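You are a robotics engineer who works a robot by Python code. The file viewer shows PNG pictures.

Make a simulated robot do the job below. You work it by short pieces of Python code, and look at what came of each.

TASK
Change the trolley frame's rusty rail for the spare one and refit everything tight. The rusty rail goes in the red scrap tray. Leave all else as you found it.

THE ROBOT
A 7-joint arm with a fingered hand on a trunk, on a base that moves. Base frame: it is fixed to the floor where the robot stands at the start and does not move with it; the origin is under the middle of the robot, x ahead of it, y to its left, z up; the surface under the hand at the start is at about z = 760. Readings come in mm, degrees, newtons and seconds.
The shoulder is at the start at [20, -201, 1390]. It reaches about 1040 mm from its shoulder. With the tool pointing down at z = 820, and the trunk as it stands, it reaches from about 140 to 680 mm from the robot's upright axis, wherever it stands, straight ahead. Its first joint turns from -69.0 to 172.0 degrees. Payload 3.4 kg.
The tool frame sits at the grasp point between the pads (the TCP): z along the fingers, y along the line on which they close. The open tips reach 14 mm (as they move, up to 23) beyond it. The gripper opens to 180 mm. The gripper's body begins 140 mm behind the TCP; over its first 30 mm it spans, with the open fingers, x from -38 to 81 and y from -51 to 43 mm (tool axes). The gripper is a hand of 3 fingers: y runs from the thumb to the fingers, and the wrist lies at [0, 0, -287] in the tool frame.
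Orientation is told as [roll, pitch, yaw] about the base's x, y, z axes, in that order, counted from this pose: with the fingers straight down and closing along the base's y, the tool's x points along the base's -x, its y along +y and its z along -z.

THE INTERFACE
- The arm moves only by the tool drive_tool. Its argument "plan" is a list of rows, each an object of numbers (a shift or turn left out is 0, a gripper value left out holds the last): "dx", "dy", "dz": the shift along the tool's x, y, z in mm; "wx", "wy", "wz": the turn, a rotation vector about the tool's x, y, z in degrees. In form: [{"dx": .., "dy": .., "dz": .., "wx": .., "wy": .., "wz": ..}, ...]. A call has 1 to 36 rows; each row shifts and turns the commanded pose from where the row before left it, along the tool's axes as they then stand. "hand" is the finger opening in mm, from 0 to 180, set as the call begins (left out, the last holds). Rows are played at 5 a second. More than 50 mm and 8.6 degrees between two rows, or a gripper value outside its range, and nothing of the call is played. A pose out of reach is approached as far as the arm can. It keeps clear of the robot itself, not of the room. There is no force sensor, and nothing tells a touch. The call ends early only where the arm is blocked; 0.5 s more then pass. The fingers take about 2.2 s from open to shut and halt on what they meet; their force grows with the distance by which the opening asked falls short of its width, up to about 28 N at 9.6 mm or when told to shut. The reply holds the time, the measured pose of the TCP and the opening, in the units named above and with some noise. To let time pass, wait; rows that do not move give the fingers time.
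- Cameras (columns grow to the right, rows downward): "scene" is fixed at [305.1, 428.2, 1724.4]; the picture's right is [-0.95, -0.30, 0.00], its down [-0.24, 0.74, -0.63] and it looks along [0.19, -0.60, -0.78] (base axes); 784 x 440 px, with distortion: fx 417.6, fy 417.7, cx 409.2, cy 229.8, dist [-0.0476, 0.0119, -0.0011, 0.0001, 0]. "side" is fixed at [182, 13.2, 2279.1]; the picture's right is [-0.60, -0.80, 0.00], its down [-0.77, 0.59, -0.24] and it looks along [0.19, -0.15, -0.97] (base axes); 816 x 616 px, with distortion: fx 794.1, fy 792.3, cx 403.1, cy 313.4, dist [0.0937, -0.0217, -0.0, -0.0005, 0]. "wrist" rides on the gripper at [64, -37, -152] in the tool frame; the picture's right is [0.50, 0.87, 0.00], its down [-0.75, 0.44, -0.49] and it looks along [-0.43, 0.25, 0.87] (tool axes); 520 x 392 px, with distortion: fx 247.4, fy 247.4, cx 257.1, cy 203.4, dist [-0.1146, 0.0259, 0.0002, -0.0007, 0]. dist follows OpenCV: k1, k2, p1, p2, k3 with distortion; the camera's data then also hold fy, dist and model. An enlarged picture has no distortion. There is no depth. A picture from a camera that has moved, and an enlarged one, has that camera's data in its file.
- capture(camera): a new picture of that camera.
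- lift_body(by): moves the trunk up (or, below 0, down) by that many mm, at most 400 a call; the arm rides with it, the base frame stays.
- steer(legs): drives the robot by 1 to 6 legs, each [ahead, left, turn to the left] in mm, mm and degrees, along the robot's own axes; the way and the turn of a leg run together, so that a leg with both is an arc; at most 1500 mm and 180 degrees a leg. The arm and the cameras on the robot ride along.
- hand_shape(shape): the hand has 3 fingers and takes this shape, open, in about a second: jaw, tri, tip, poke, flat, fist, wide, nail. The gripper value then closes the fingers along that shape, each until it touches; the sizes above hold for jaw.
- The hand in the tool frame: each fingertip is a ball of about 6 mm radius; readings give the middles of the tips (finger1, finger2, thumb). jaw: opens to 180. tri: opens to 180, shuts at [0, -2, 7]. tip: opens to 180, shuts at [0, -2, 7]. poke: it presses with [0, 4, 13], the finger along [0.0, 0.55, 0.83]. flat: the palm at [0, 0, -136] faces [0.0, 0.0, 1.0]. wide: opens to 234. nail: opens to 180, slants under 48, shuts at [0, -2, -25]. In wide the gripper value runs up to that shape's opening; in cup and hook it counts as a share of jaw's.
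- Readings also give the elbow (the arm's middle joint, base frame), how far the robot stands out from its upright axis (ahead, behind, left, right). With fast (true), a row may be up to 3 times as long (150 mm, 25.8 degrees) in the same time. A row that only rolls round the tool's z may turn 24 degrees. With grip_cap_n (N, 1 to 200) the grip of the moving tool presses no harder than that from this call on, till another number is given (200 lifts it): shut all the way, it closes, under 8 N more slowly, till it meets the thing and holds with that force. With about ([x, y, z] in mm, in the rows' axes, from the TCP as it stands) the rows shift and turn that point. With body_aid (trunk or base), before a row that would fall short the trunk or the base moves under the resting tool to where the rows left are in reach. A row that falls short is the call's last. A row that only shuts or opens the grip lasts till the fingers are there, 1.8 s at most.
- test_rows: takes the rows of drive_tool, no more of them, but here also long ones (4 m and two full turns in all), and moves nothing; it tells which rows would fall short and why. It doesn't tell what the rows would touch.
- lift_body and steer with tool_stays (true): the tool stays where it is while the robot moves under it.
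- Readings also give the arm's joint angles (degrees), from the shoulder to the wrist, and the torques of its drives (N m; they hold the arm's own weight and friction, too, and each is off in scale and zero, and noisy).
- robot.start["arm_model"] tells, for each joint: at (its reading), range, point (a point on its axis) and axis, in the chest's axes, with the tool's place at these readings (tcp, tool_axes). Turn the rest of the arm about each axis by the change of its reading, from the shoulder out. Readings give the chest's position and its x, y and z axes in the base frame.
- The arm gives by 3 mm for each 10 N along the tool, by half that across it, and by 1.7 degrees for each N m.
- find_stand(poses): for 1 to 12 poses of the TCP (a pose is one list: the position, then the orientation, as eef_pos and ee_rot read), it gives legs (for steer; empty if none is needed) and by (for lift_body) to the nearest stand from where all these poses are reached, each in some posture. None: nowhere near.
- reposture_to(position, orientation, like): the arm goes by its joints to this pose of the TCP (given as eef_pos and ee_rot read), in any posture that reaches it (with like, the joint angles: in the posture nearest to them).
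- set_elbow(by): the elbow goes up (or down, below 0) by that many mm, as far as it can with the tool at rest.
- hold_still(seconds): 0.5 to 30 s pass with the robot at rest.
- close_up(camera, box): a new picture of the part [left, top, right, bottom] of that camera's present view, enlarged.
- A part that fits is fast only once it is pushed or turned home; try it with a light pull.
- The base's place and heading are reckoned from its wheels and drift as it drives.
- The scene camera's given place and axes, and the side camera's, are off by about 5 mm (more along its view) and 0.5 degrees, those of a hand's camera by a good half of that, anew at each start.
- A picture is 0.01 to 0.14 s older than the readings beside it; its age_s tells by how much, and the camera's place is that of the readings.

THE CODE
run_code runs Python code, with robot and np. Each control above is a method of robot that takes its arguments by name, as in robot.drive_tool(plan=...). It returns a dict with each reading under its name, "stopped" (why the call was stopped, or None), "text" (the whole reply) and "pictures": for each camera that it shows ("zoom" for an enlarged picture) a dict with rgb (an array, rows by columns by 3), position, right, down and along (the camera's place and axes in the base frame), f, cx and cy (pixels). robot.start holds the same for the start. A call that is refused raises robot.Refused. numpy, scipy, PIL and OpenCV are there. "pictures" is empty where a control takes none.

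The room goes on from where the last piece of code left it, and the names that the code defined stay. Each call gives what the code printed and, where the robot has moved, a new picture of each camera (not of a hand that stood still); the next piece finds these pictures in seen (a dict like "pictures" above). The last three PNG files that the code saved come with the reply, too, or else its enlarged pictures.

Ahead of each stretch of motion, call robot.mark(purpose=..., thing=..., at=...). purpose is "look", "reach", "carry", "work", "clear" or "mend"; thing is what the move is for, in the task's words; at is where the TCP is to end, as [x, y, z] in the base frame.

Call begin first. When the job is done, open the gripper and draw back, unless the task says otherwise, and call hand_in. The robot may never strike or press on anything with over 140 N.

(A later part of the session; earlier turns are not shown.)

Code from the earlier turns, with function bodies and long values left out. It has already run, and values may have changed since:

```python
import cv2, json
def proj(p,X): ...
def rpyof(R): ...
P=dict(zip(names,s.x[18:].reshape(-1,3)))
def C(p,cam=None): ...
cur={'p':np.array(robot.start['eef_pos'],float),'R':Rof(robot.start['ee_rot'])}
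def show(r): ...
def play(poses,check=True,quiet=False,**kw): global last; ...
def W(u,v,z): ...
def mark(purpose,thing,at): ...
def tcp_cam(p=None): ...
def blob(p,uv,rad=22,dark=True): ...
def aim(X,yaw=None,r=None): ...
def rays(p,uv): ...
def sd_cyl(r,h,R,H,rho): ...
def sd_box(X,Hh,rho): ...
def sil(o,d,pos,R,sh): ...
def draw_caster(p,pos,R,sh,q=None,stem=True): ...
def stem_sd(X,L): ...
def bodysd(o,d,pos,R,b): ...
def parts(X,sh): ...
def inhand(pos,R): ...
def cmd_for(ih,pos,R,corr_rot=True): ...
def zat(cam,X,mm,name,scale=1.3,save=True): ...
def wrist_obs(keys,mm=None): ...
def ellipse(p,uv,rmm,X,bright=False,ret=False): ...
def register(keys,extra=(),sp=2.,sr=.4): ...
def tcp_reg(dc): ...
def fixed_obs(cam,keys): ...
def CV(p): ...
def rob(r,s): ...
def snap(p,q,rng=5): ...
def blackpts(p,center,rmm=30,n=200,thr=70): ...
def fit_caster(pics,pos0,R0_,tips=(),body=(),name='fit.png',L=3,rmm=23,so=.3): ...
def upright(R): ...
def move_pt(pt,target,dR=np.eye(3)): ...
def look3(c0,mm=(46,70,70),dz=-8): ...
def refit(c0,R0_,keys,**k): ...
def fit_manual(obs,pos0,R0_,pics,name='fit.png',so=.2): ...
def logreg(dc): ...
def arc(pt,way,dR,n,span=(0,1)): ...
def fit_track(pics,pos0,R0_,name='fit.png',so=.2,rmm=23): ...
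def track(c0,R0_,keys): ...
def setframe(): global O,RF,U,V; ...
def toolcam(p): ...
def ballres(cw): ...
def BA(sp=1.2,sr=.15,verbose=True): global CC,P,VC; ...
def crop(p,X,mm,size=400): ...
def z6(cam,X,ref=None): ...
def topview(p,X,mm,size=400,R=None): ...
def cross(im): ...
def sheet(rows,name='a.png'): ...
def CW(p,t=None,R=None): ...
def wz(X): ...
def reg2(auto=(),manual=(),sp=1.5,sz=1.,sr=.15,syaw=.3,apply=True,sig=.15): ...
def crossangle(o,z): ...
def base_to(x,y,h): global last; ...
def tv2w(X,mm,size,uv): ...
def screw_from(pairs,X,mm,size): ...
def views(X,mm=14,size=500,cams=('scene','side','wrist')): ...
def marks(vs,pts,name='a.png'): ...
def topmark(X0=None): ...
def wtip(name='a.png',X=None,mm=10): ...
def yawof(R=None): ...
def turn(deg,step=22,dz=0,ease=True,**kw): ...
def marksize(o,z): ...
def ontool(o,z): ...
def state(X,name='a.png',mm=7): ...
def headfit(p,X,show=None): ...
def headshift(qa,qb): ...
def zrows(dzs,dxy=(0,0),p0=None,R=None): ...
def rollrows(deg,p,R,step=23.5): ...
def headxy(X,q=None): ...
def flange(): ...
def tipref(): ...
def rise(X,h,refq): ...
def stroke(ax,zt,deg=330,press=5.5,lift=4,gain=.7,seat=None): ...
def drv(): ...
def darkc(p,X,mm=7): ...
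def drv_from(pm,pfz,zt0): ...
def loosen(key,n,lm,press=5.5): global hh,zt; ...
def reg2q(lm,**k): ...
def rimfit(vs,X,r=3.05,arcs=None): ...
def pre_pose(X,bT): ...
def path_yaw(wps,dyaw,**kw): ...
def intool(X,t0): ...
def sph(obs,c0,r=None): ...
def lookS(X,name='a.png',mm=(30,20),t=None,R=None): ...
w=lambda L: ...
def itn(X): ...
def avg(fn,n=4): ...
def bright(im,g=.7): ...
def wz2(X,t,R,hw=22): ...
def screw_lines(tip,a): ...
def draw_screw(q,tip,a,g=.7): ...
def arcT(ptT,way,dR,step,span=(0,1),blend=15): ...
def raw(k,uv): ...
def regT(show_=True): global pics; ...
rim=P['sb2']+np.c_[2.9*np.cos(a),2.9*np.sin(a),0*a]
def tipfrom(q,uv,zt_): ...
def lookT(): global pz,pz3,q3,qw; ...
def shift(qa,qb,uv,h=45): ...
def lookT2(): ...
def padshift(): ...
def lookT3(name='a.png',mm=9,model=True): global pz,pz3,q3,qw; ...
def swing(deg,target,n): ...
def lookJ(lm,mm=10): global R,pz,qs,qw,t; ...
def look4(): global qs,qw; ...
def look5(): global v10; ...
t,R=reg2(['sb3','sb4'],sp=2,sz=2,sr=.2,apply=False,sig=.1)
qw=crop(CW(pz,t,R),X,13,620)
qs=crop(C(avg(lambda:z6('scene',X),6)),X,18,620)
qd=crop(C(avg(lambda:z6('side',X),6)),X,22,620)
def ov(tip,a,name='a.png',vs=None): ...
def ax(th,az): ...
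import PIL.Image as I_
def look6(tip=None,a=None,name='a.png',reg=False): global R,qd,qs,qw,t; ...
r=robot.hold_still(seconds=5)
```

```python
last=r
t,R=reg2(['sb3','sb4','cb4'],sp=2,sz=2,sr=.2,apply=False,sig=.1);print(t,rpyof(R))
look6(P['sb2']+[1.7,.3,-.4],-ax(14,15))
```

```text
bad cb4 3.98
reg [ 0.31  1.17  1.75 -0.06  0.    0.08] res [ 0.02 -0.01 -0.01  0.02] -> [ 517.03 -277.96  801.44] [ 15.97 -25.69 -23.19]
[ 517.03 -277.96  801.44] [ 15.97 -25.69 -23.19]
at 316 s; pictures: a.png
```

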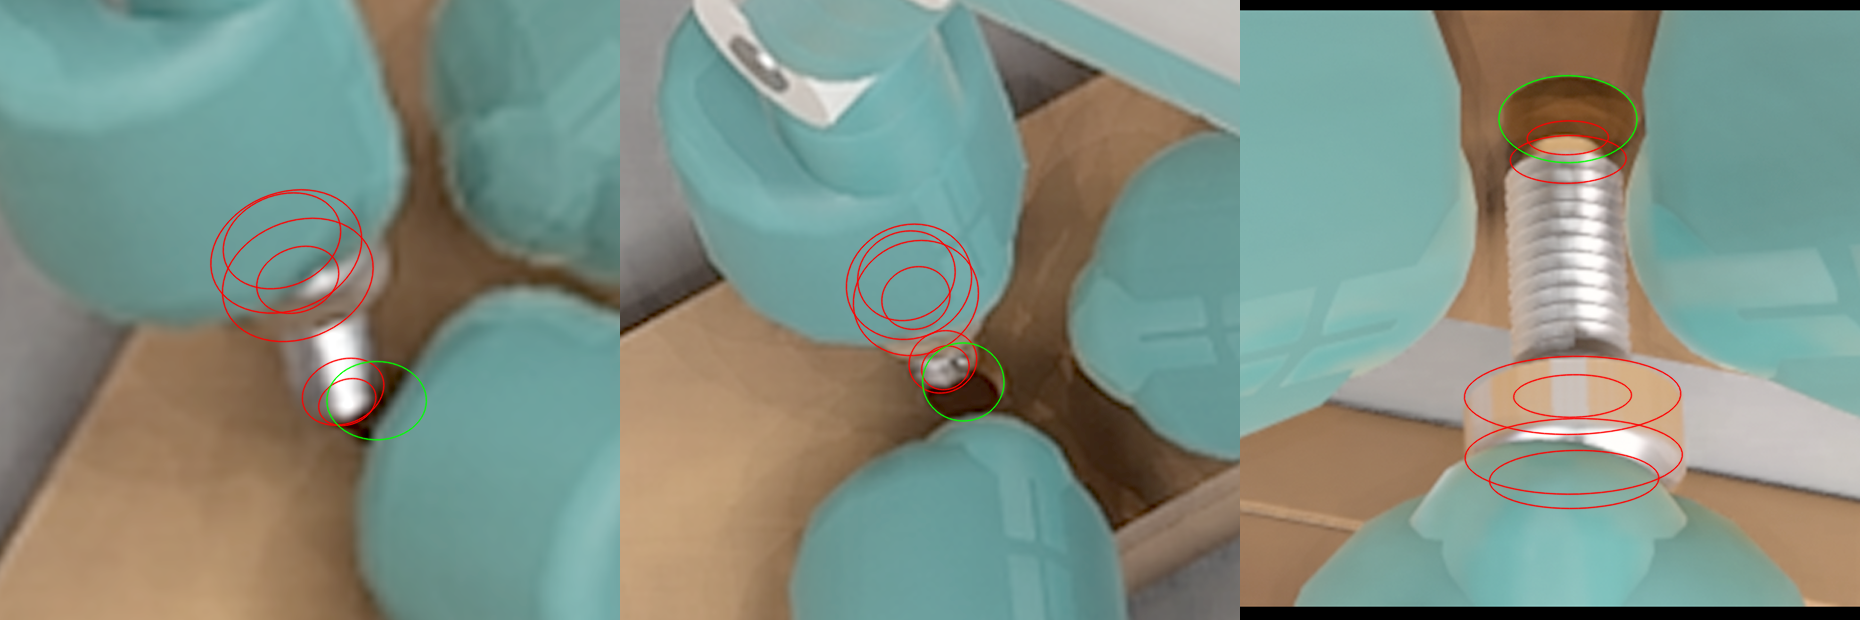

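```python
mark('mend','right screw',t+[0,0,-1.6])
r=play([(cur['p']+[0,0,-1.6],cur['R'])]+[(cur['p']+[0,0,-1.6],cur['R'])]*8);print(r['fingertips'])
t,R=reg2(['sb3','sb4'],sp=2,sz=2,sr=.2,apply=False,sig=.1)
look6()
```

```text
t 317.9 pos [ 516.3 -273.2  799.8] d [-0.42  5.93  1.71] rot [15.9, -25.6, -22.8] w 9.9 stop None
   q [54.4, 63.0, -113.0, 111.1, 4.8, -40.8, 27.6] tq [4.09, 11.28, 2.01, 2.43, 1.3, 0.09, -0.08] chest [29.6, -11.6, 1393.8]
[[9.6, 5.0, 6.6], [-10.3, 6.2, 6.3], [-0.7, -10.8, 6.6]]
reg [ 1.41  1.17  2.57 -0.04 -0.    0.06] res [ 0.01 -0.   -0.01  0.01] -> [ 518.14 -277.96  800.66] [ 15.99 -25.69 -23.21]
at 318 s; pictures: scene, wrist, side, a.png
```

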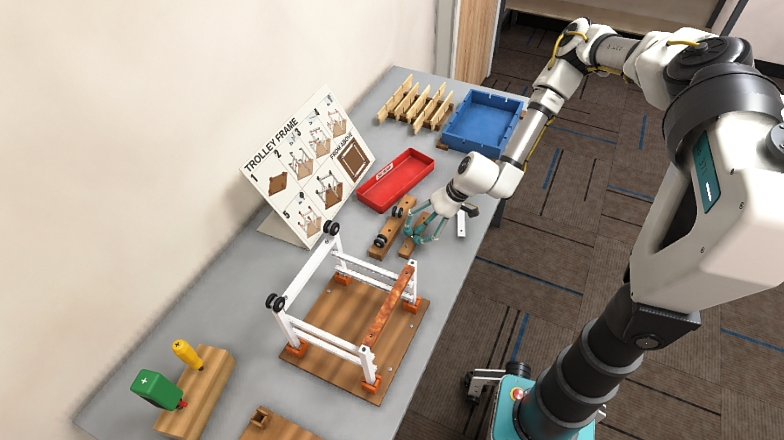

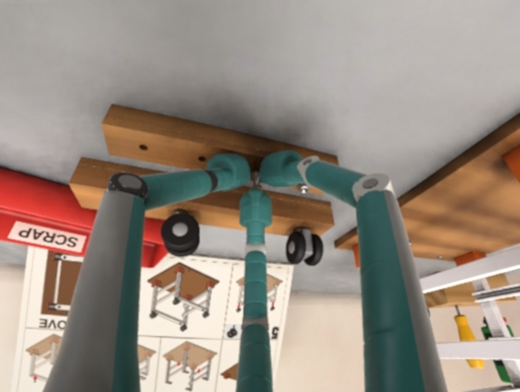

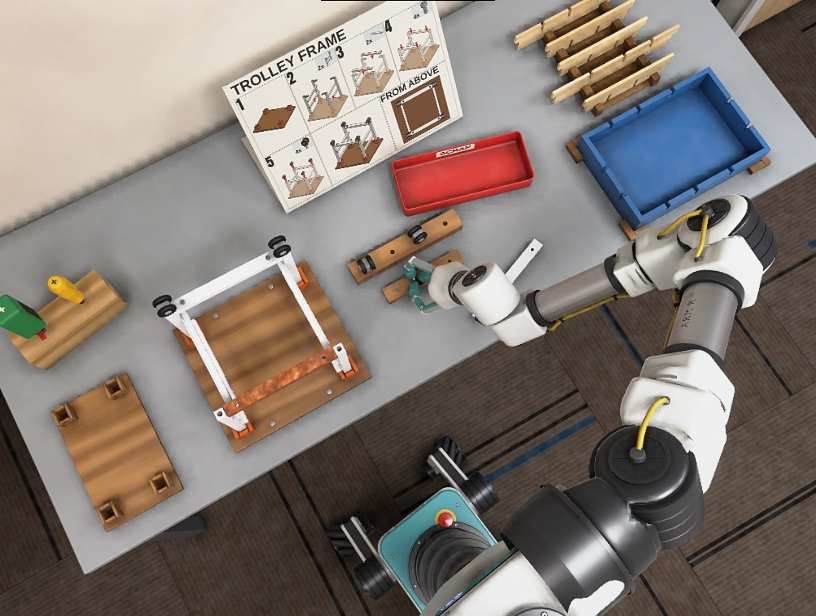

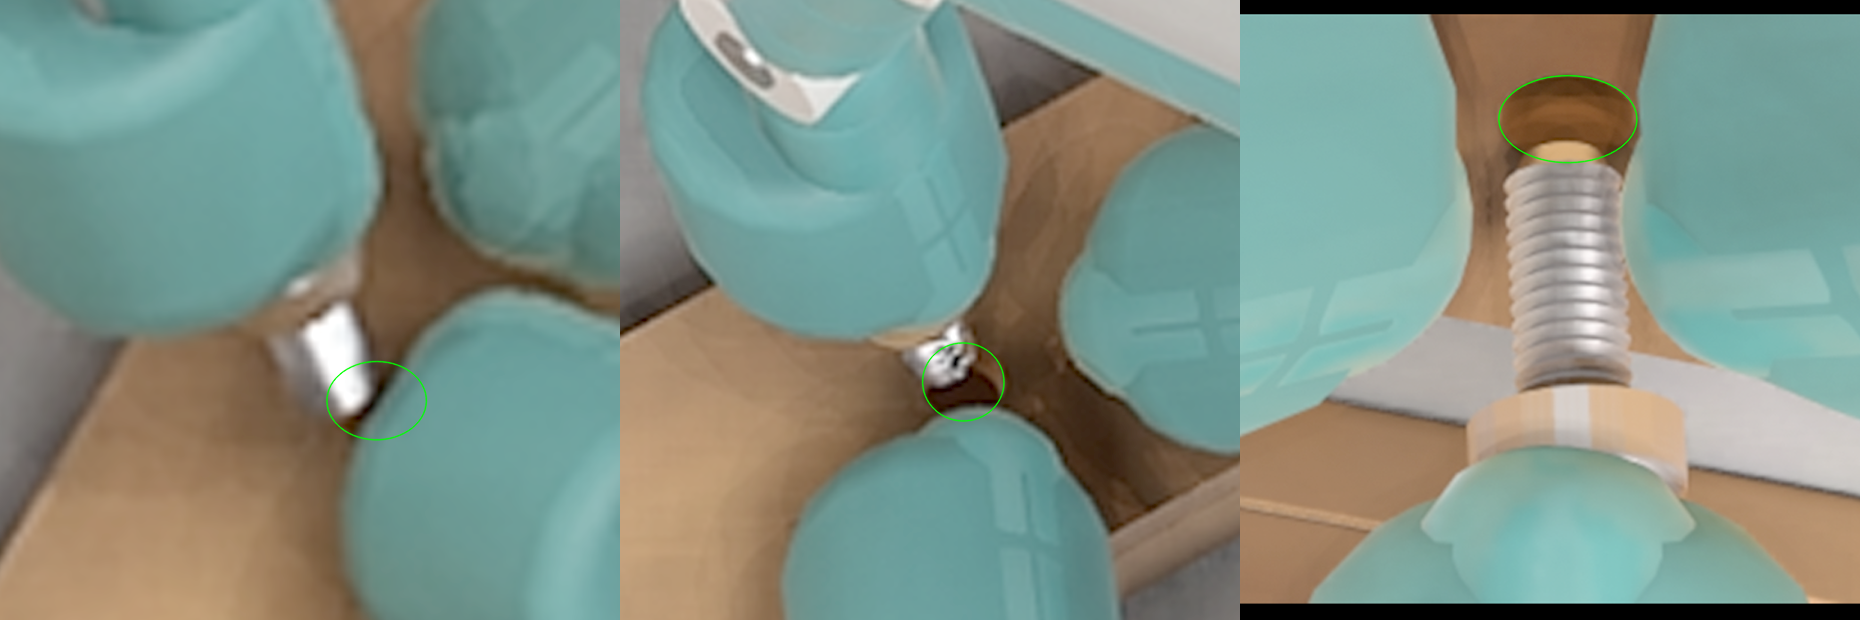

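```python
ov(P['sb2']+[2.1,.3,.3],-ax(20,12),'b.png')
r=robot.hold_still(seconds=5);last=r;show(r);print(r['fingertips'])
t,R=reg2(['sb3','sb4'],sp=2,sz=2,sr=.2,apply=False,sig=.1)
look6(P['sb2']+[2.1,.3,.3],-ax(20,12))
```

```text
t 323.1 pos [ 516.4 -273.4  800. ] d [-0.32  5.73  1.91] rot [15.9, -25.6, -22.8] w 9.8 stop None
   q [54.4, 63.0, -113.0, 111.1, 4.8, -40.7, 27.6] tq [3.9, 10.33, 1.99, 2.36, 1.19, -0.1, -0.03] chest [29.5, -11.5, 1393.8]
[[9.6, 5.0, 6.6], [-8.6, 5.7, 6.6], [-0.7, -10.8, 6.6]]
reg [ 1.3   1.2   2.45 -0.04 -0.    0.06] res [ 0.01 -0.   -0.01  0.01] -> [ 518.03 -277.93  800.54] [ 15.99 -25.69 -23.22]
at 323 s; pictures: scene, wrist, side, b.png, a.png
```

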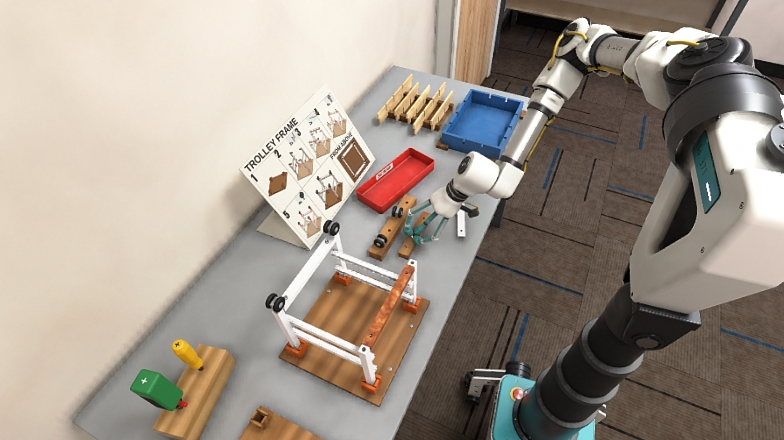

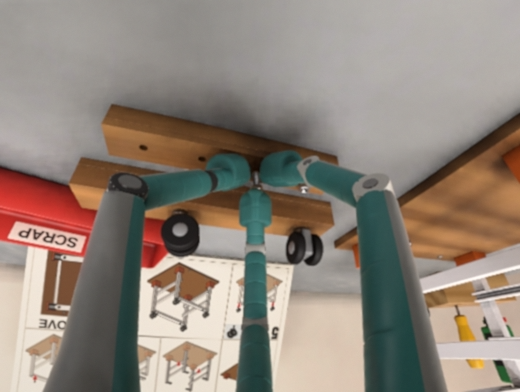

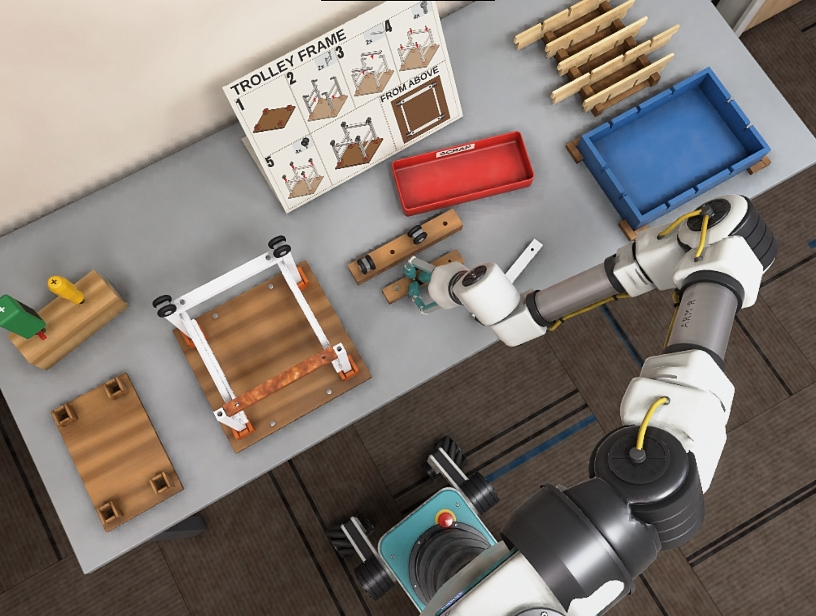

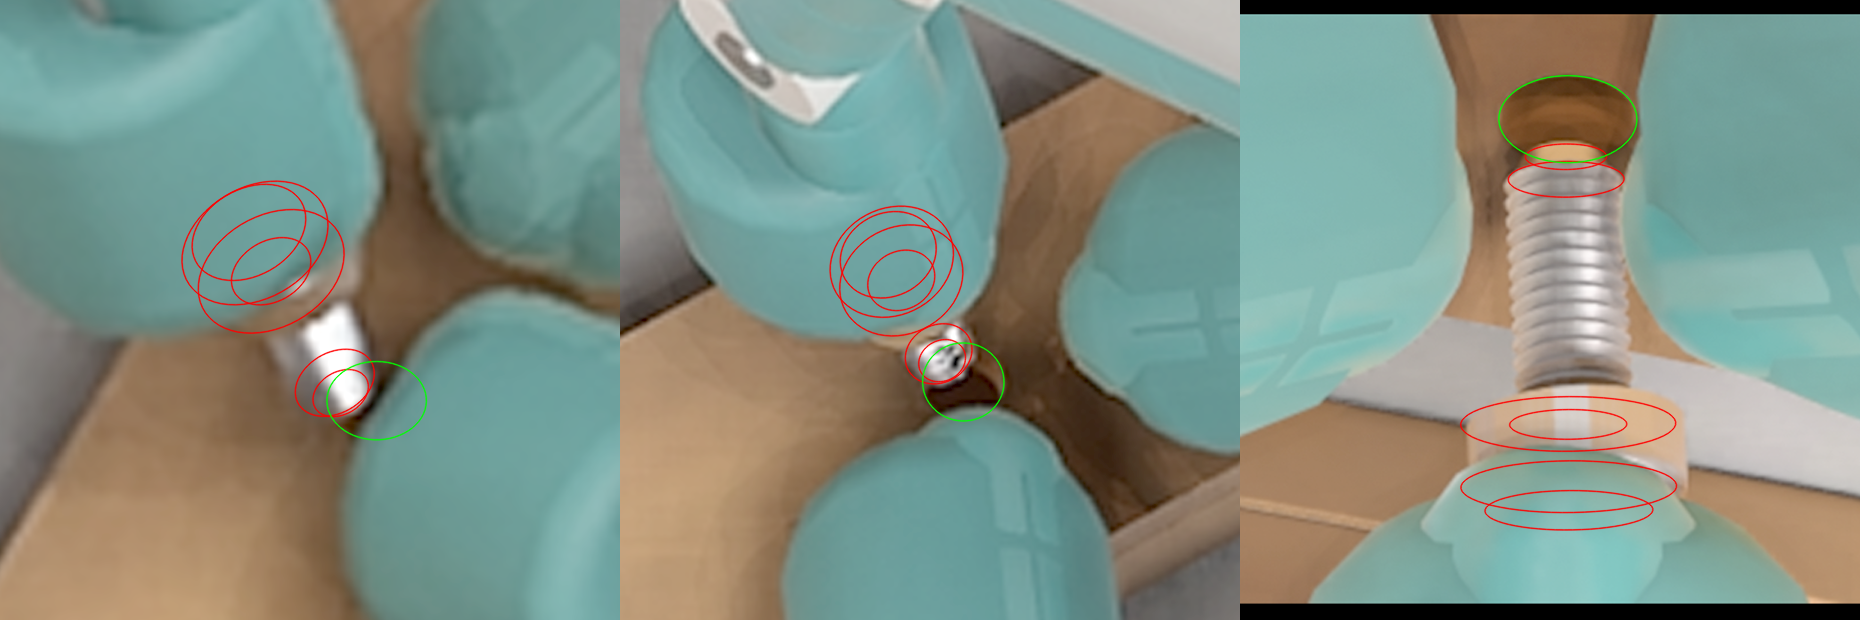

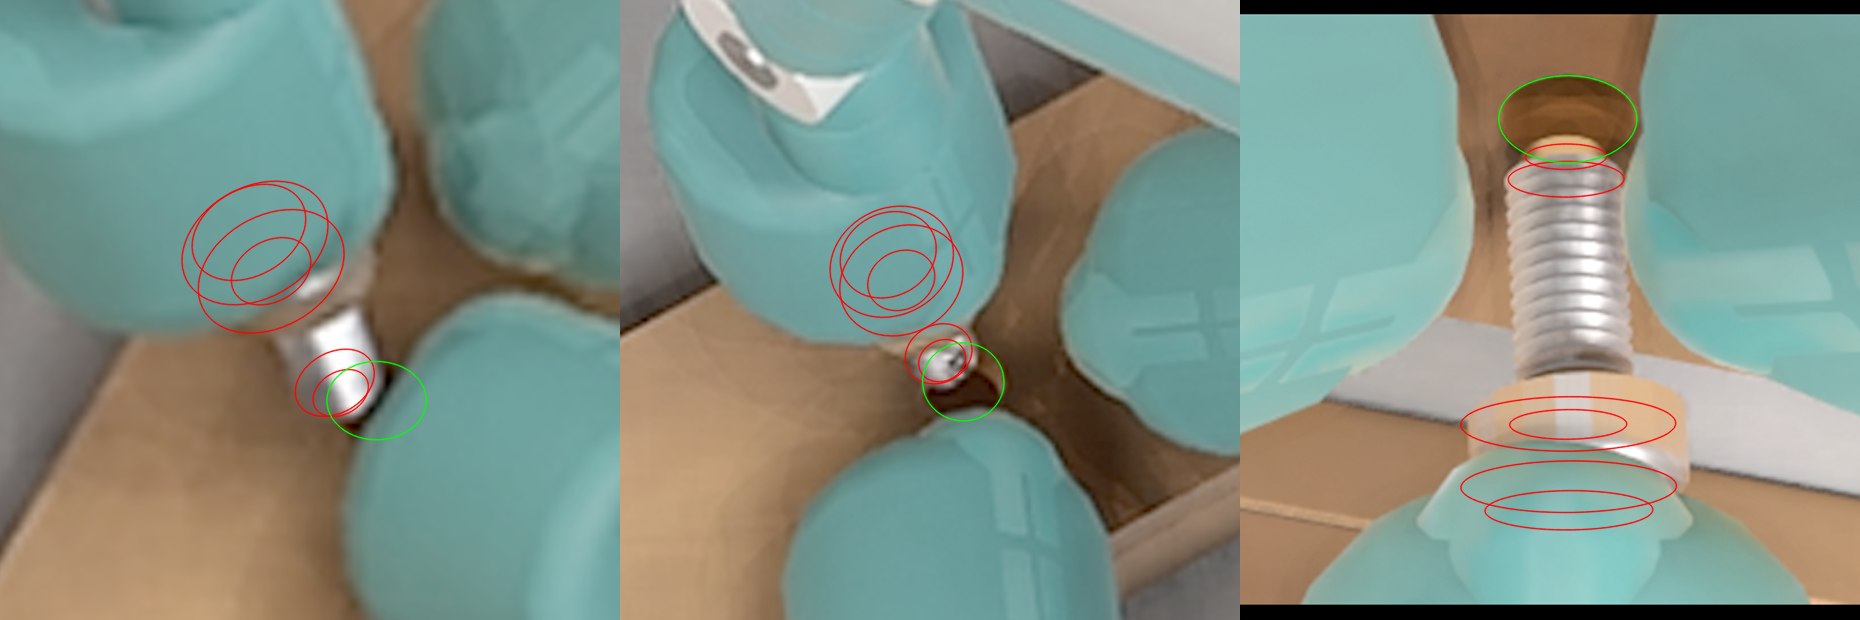

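```python
r=robot.hold_still(seconds=6);last=r;show(r);print(r['fingertips'])
t,R=reg2(['sb3','sb4'],sp=2,sz=2,sr=.2,apply=False,sig=.1)
look6(P['sb2']+[1.7,.3,.2],-ax(18,14))
```

```text
t 329.2 pos [ 520.1 -274.6  800.6] d [3.38 4.53 2.51] rot [15.9, -25.6, -22.9] w 9.8 stop None
   q [54.4, 63.0, -113.0, 111.0, 4.8, -40.8, 27.6] tq [3.76, 10.18, 2.0, 3.14, 1.13, 0.09, -0.02] chest [29.8, -11.7, 1393.8]
[[9.6, 5.0, 6.6], [-9.0, 5.4, 6.8], [-0.7, -10.8, 6.6]]
reg [ 1.6   0.78  2.25 -0.03 -0.    0.06] res [ 0.01 -0.   -0.    0.01] -> [ 518.32 -278.36  800.34] [ 15.99 -25.69 -23.22]
at 329 s; pictures: scene, wrist, side, a.png
```

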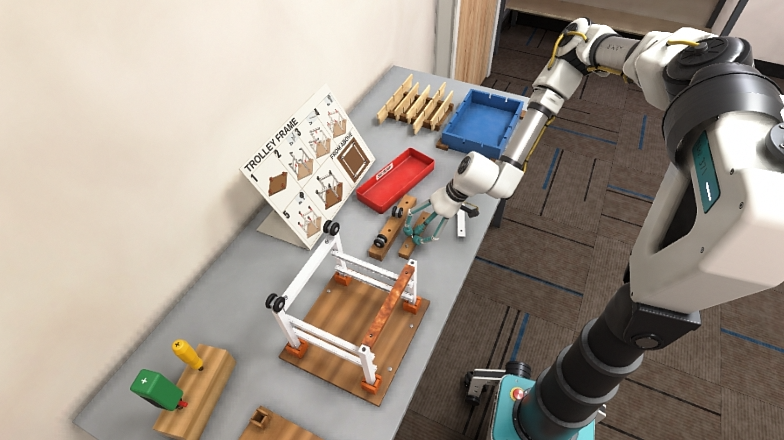

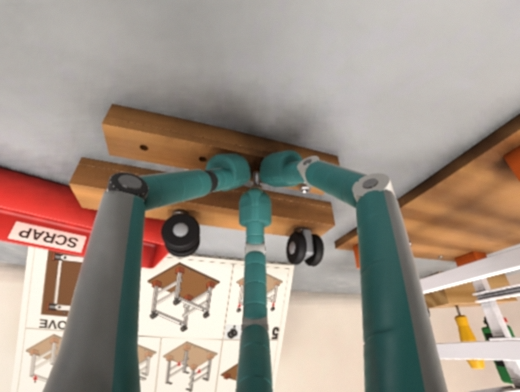

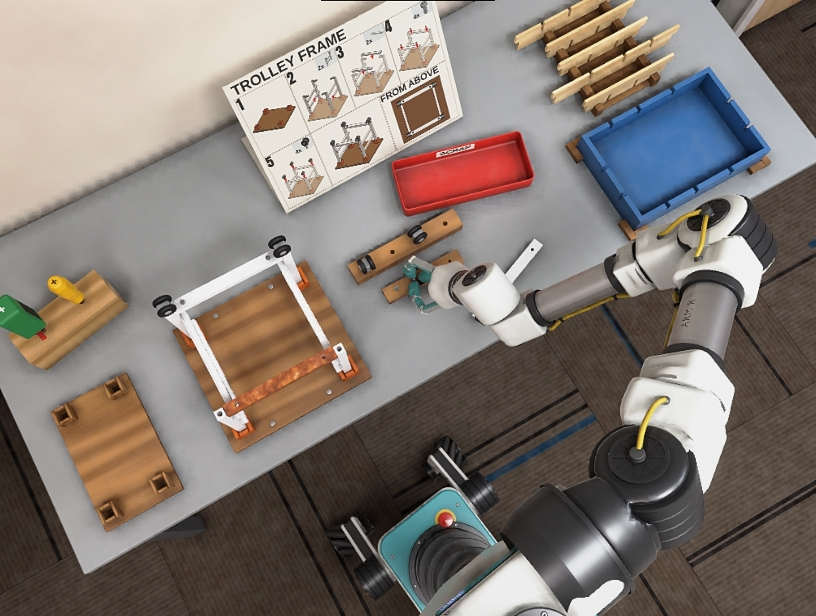

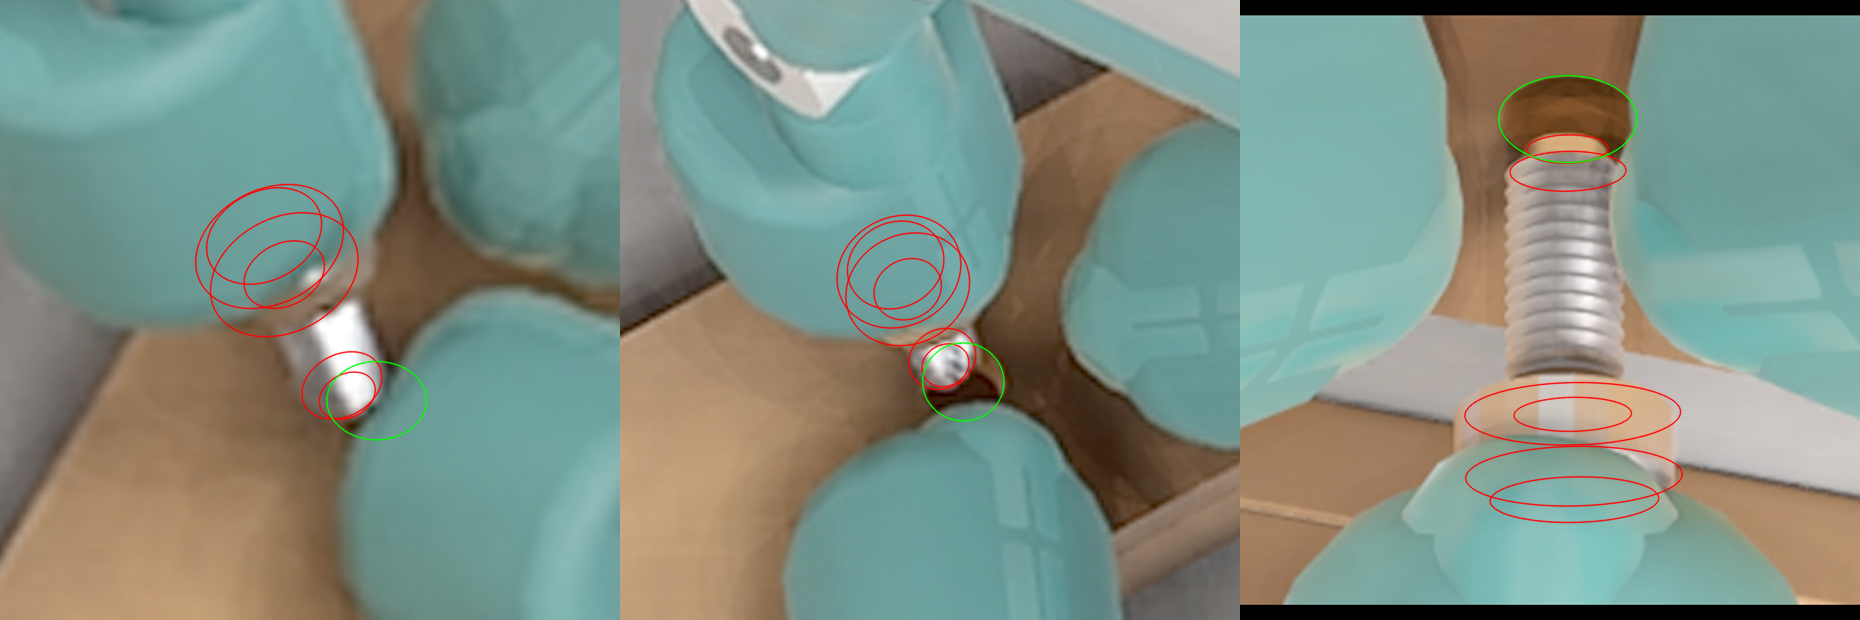

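```python
mark('mend','right screw',t+[-.6,0,-1.7])
p1=cur['p']+[-.6,0,-1.7];r=play([(p1,cur['R'])]*14);print(r['fingertips'])
t,R=reg2(['sb3','sb4'],sp=2,sz=2,sr=.2,apply=False,sig=.1)
look6(P['sb2']+[1.0,.2,-.5],-ax(19,10))
```

```text
t 332.1 pos [ 518.2 -274.4  797.9] d [2.08 4.73 1.51] rot [15.8, -25.5, -22.9] w 9.3 stop None
   q [54.2, 62.9, -112.9, 110.8, 4.7, -40.8, 27.7] tq [4.15, 9.97, 2.29, 3.54, 0.87, 0.2, -0.04] chest [30.2, -11.9, 1393.8]
[[9.6, 5.0, 6.6], [-9.0, 5.4, 6.8], [-0.7, -10.8, 6.6]]
reg [ 1.27  0.79  2.12 -0.05  0.    0.09] res [ 0.01 -0.01 -0.01  0.02] -> [ 517.4  -278.35  798.51] [ 15.98 -25.69 -23.18]
at 332 s; pictures: scene, wrist, side, a.png
```

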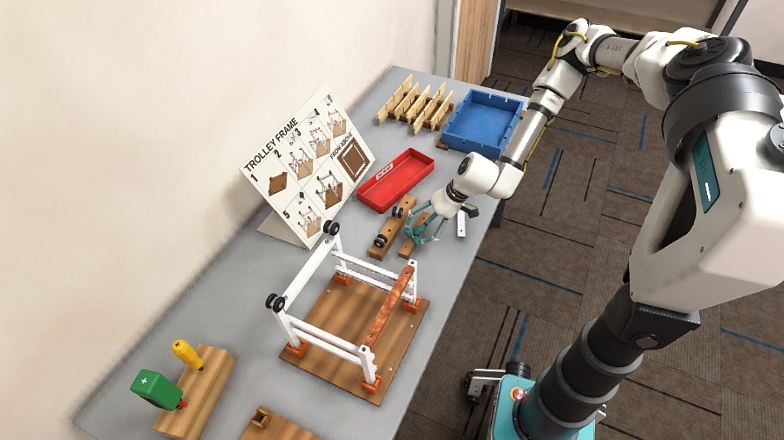

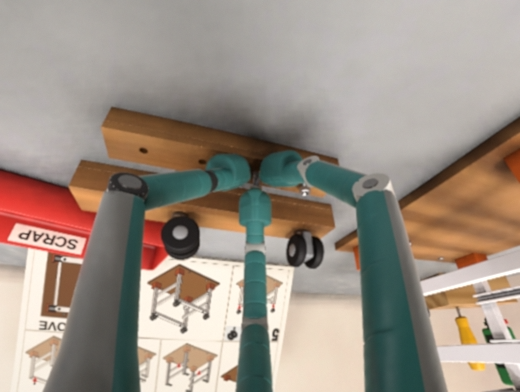

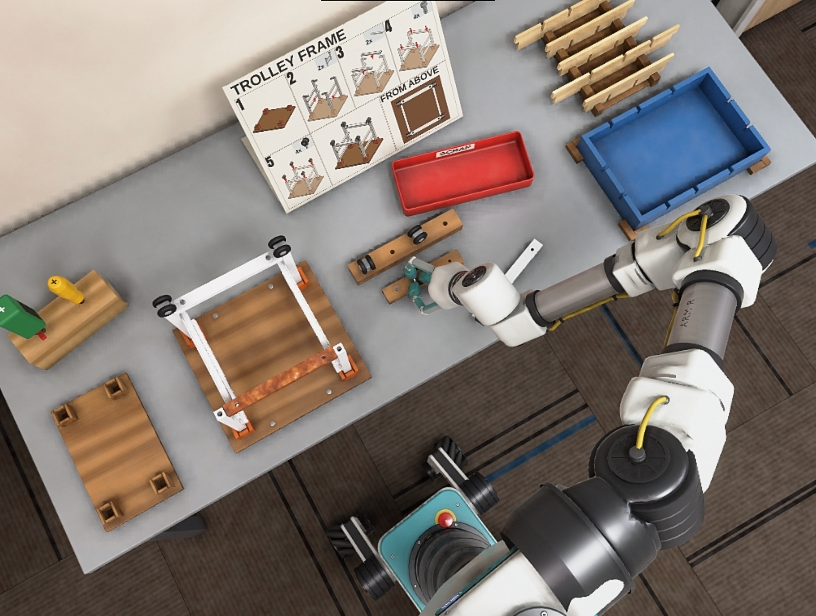

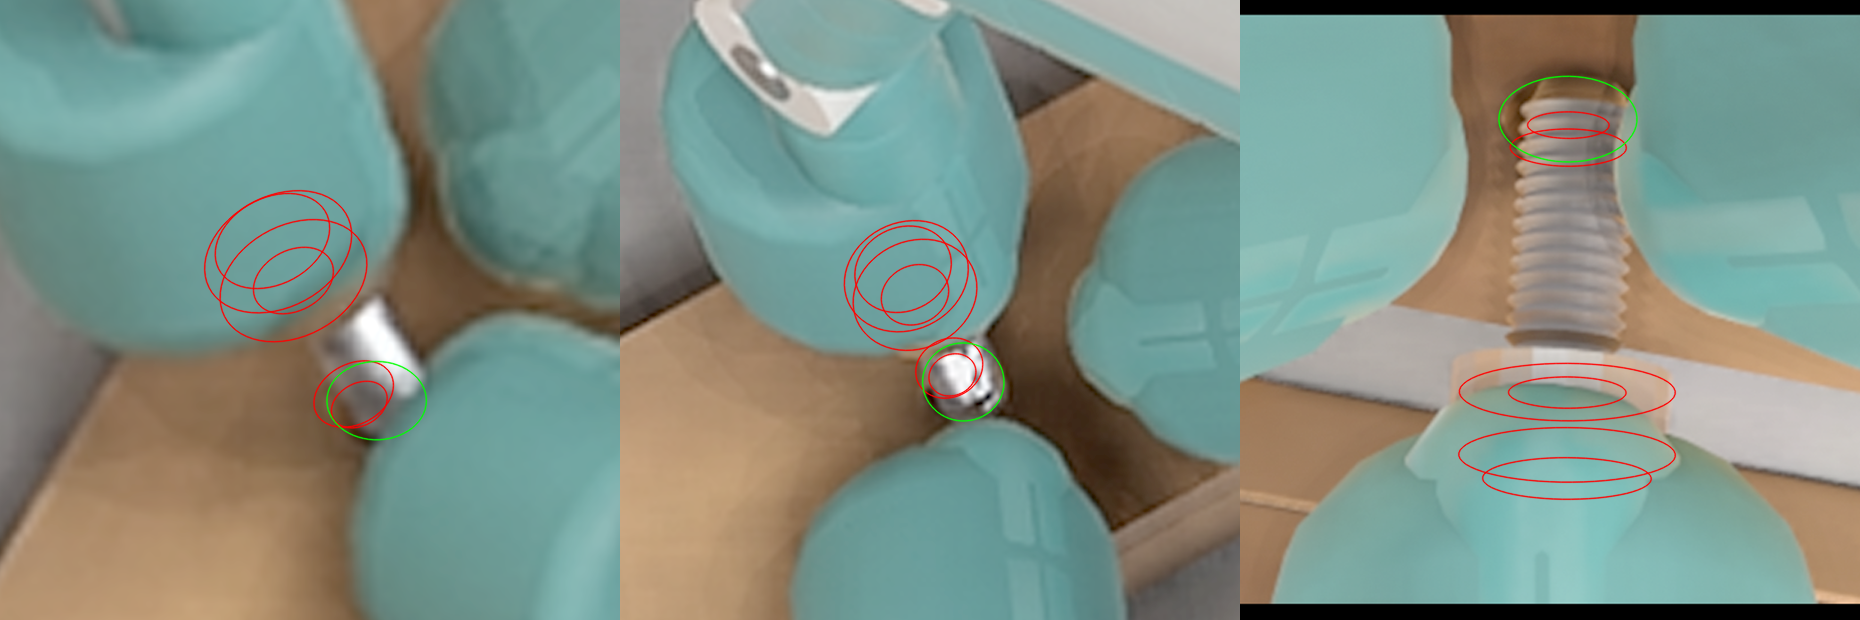

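```python
ov(P['sb2']+[-.8,.1,-1.3],-ax(27,8));ov(P['sb2']+[-1.1,.1,-1.0],-ax(31,8),'b.png')
print([(t+R@np.array(v)-P['sb2']).round(1) for v in r['fingertips']])
```

```text
[array([-9.4,  6.4,  7.7]), array([ 6.2,  0.2, 15.7]), array([ -5.1, -12. ,   8.3])]
at 332 s; pictures: a.png, b.png
```

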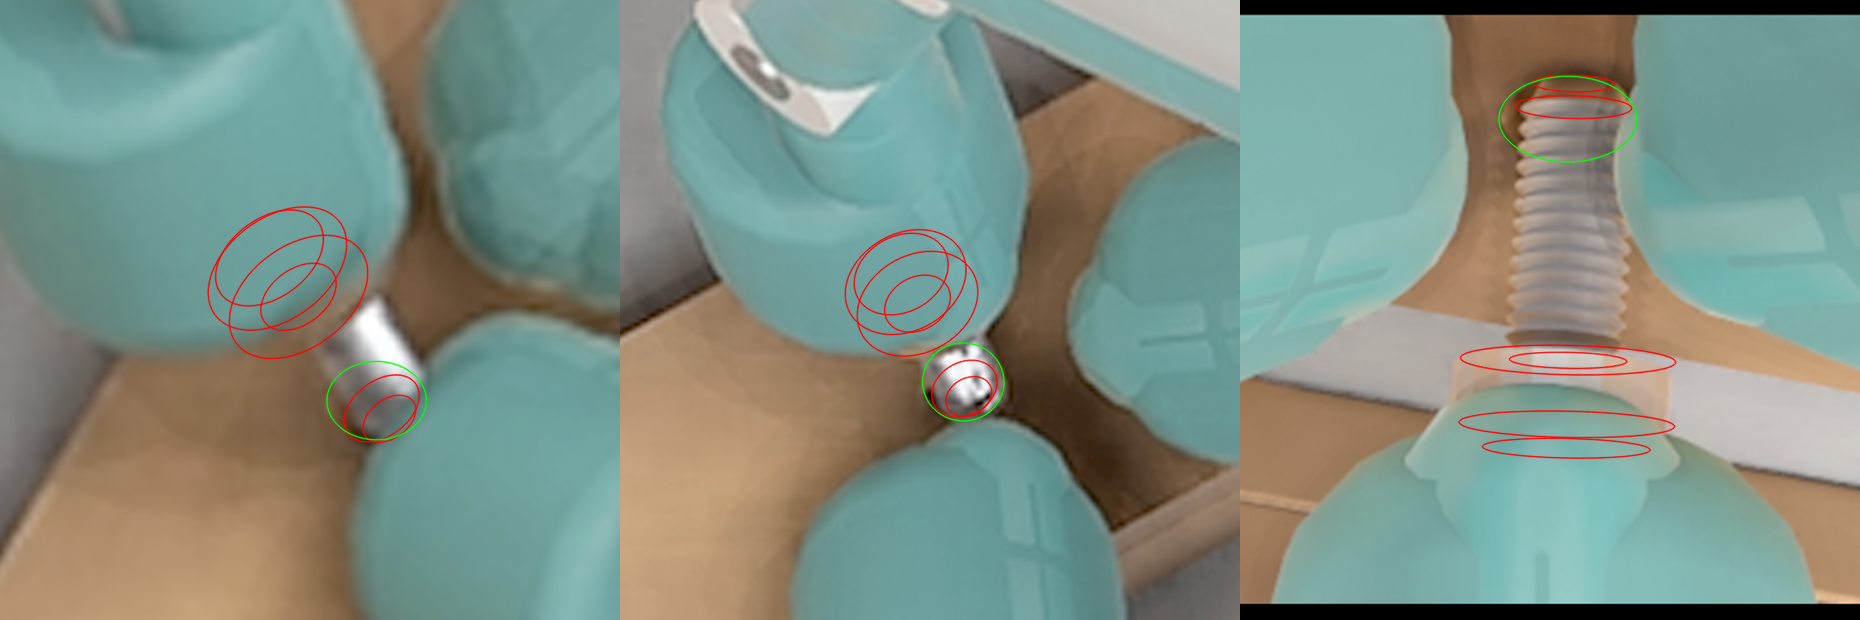

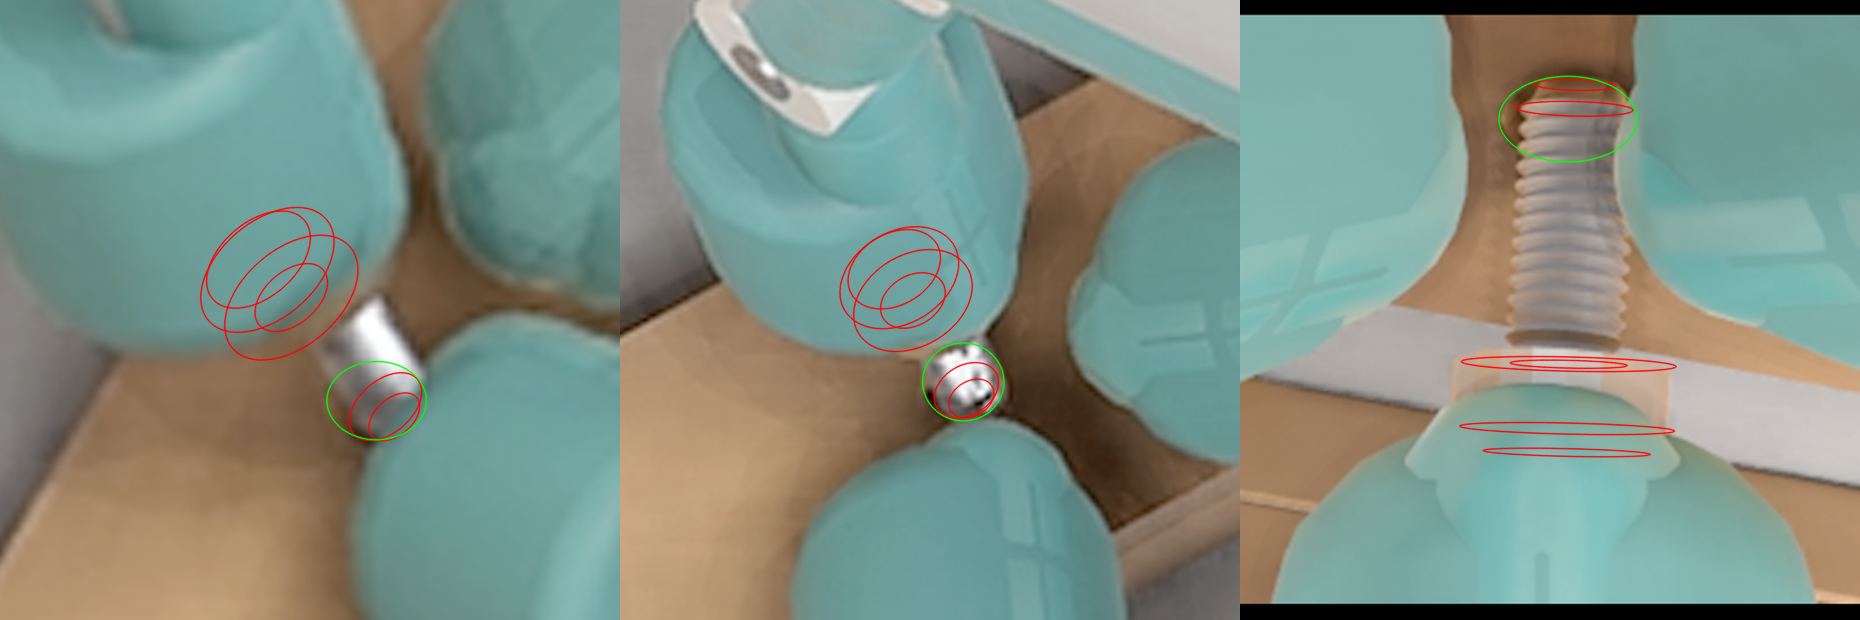

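```python
d=np.array([-4.8,-.7,-1.3]);mark('mend','right screw',t+d)
p0=cur['p'].copy();r=play([(p0+d*f,cur['R']) for f in (.15,.35,.55,.75,.9,1,1,1)]);print(r['fingertips'])
t,R=reg2(['sb3','sb4'],sp=2,sz=2,sr=.2,apply=False,sig=.1)
look6(P['sb2']+[0,0,-5.8],-ax(0,10))
```

```text
t 334.3 pos [ 515.  -274.3  798.1] d [3.68 5.53 3.01] rot [15.9, -25.7, -22.8] w 9.3 stop None
   q [53.6, 63.2, -112.7, 111.1, 3.8, -40.8, 28.1] tq [2.5, 10.48, 0.78, 3.97, 1.47, 0.35, -0.05] chest [30.0, -11.8, 1393.8]
[[9.6, 5.0, 6.6], [-11.3, 6.4, 8.2], [-0.7, -10.8, 6.6]]
reg [ 2.98  0.71  3.5  -0.04 -0.01  0.08] res [ 0.    0.   -0.    0.01] -> [ 514.3  -279.12  798.59] [ 15.99 -25.69 -23.19]
at 335 s; pictures: scene, wrist, side, a.png
```

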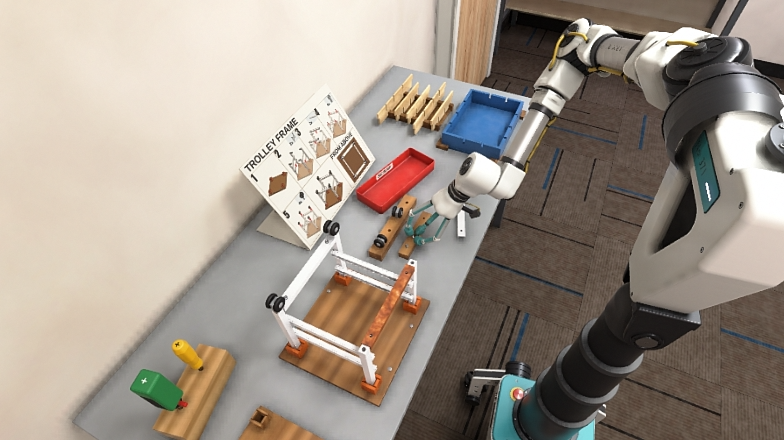

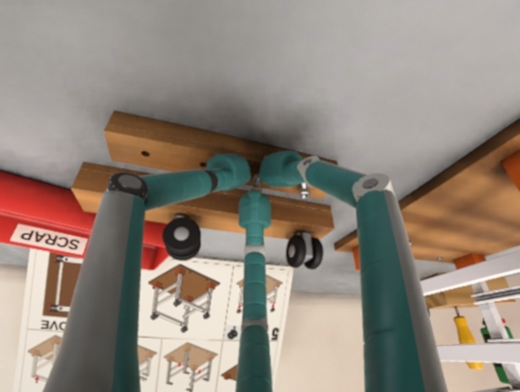

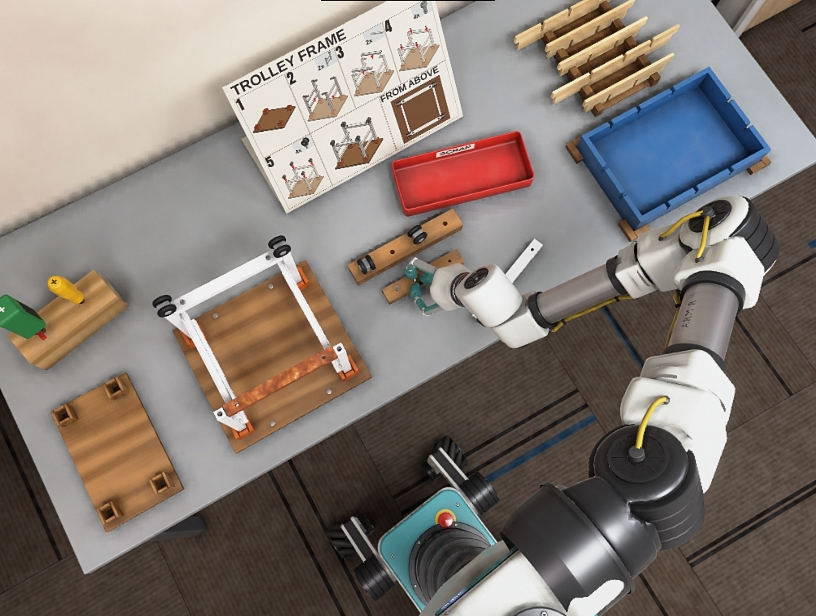

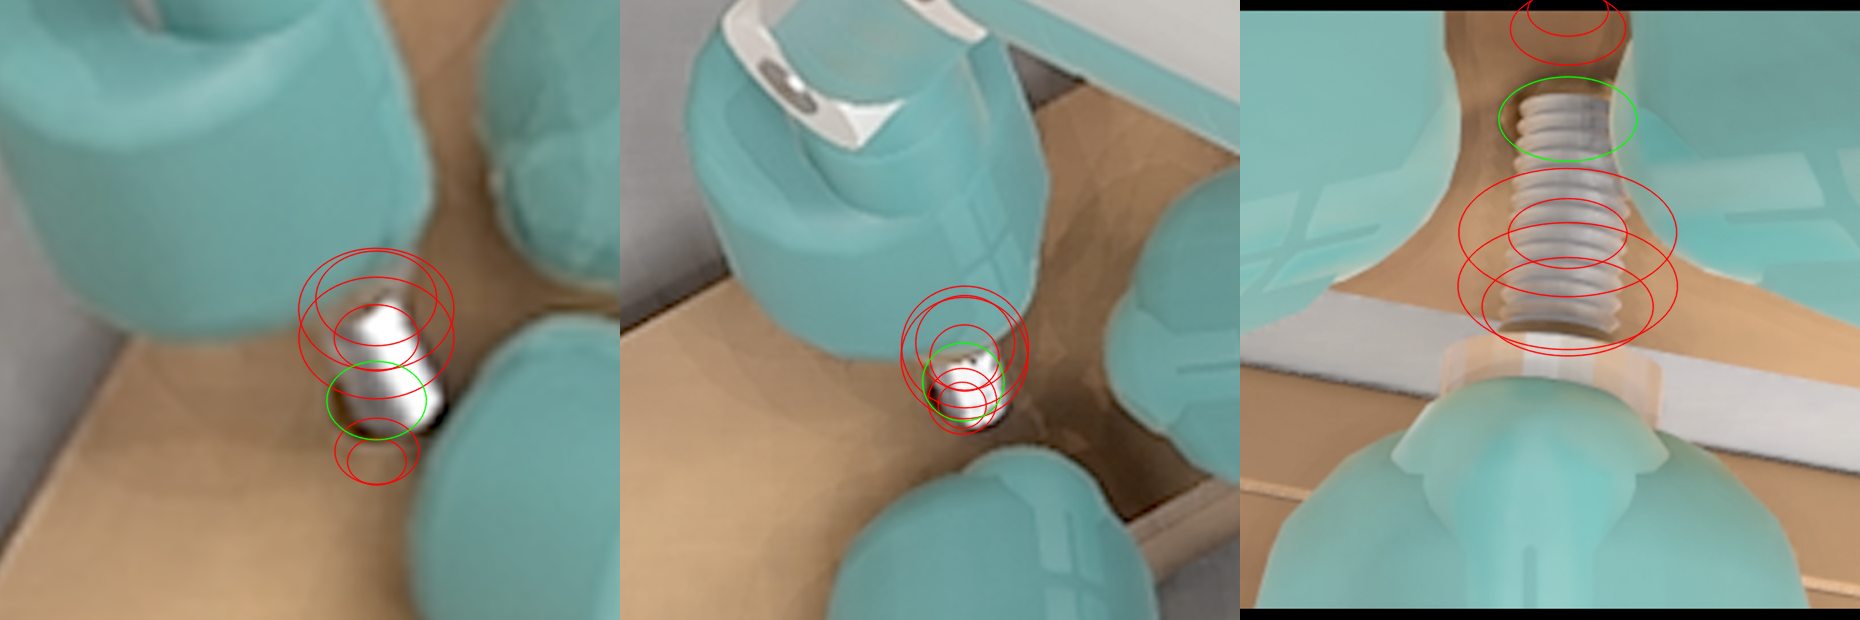

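```python
ov(P['sb2']+[-1.6,.0,-.6],-ax(22,3));ov(P['sb2']+[-2.0,.0,-.1],-ax(22,3),'b.png')
print([(t+R@np.array(v)-P['sb2']).round(1) for v in r['fingertips']])
```

```text
[array([-12.5,   5.6,   7.8]), array([ 6. , -0.4, 15.8]), array([ -8.2, -12.8,   8.4])]
at 335 s; pictures: a.png, b.png
```

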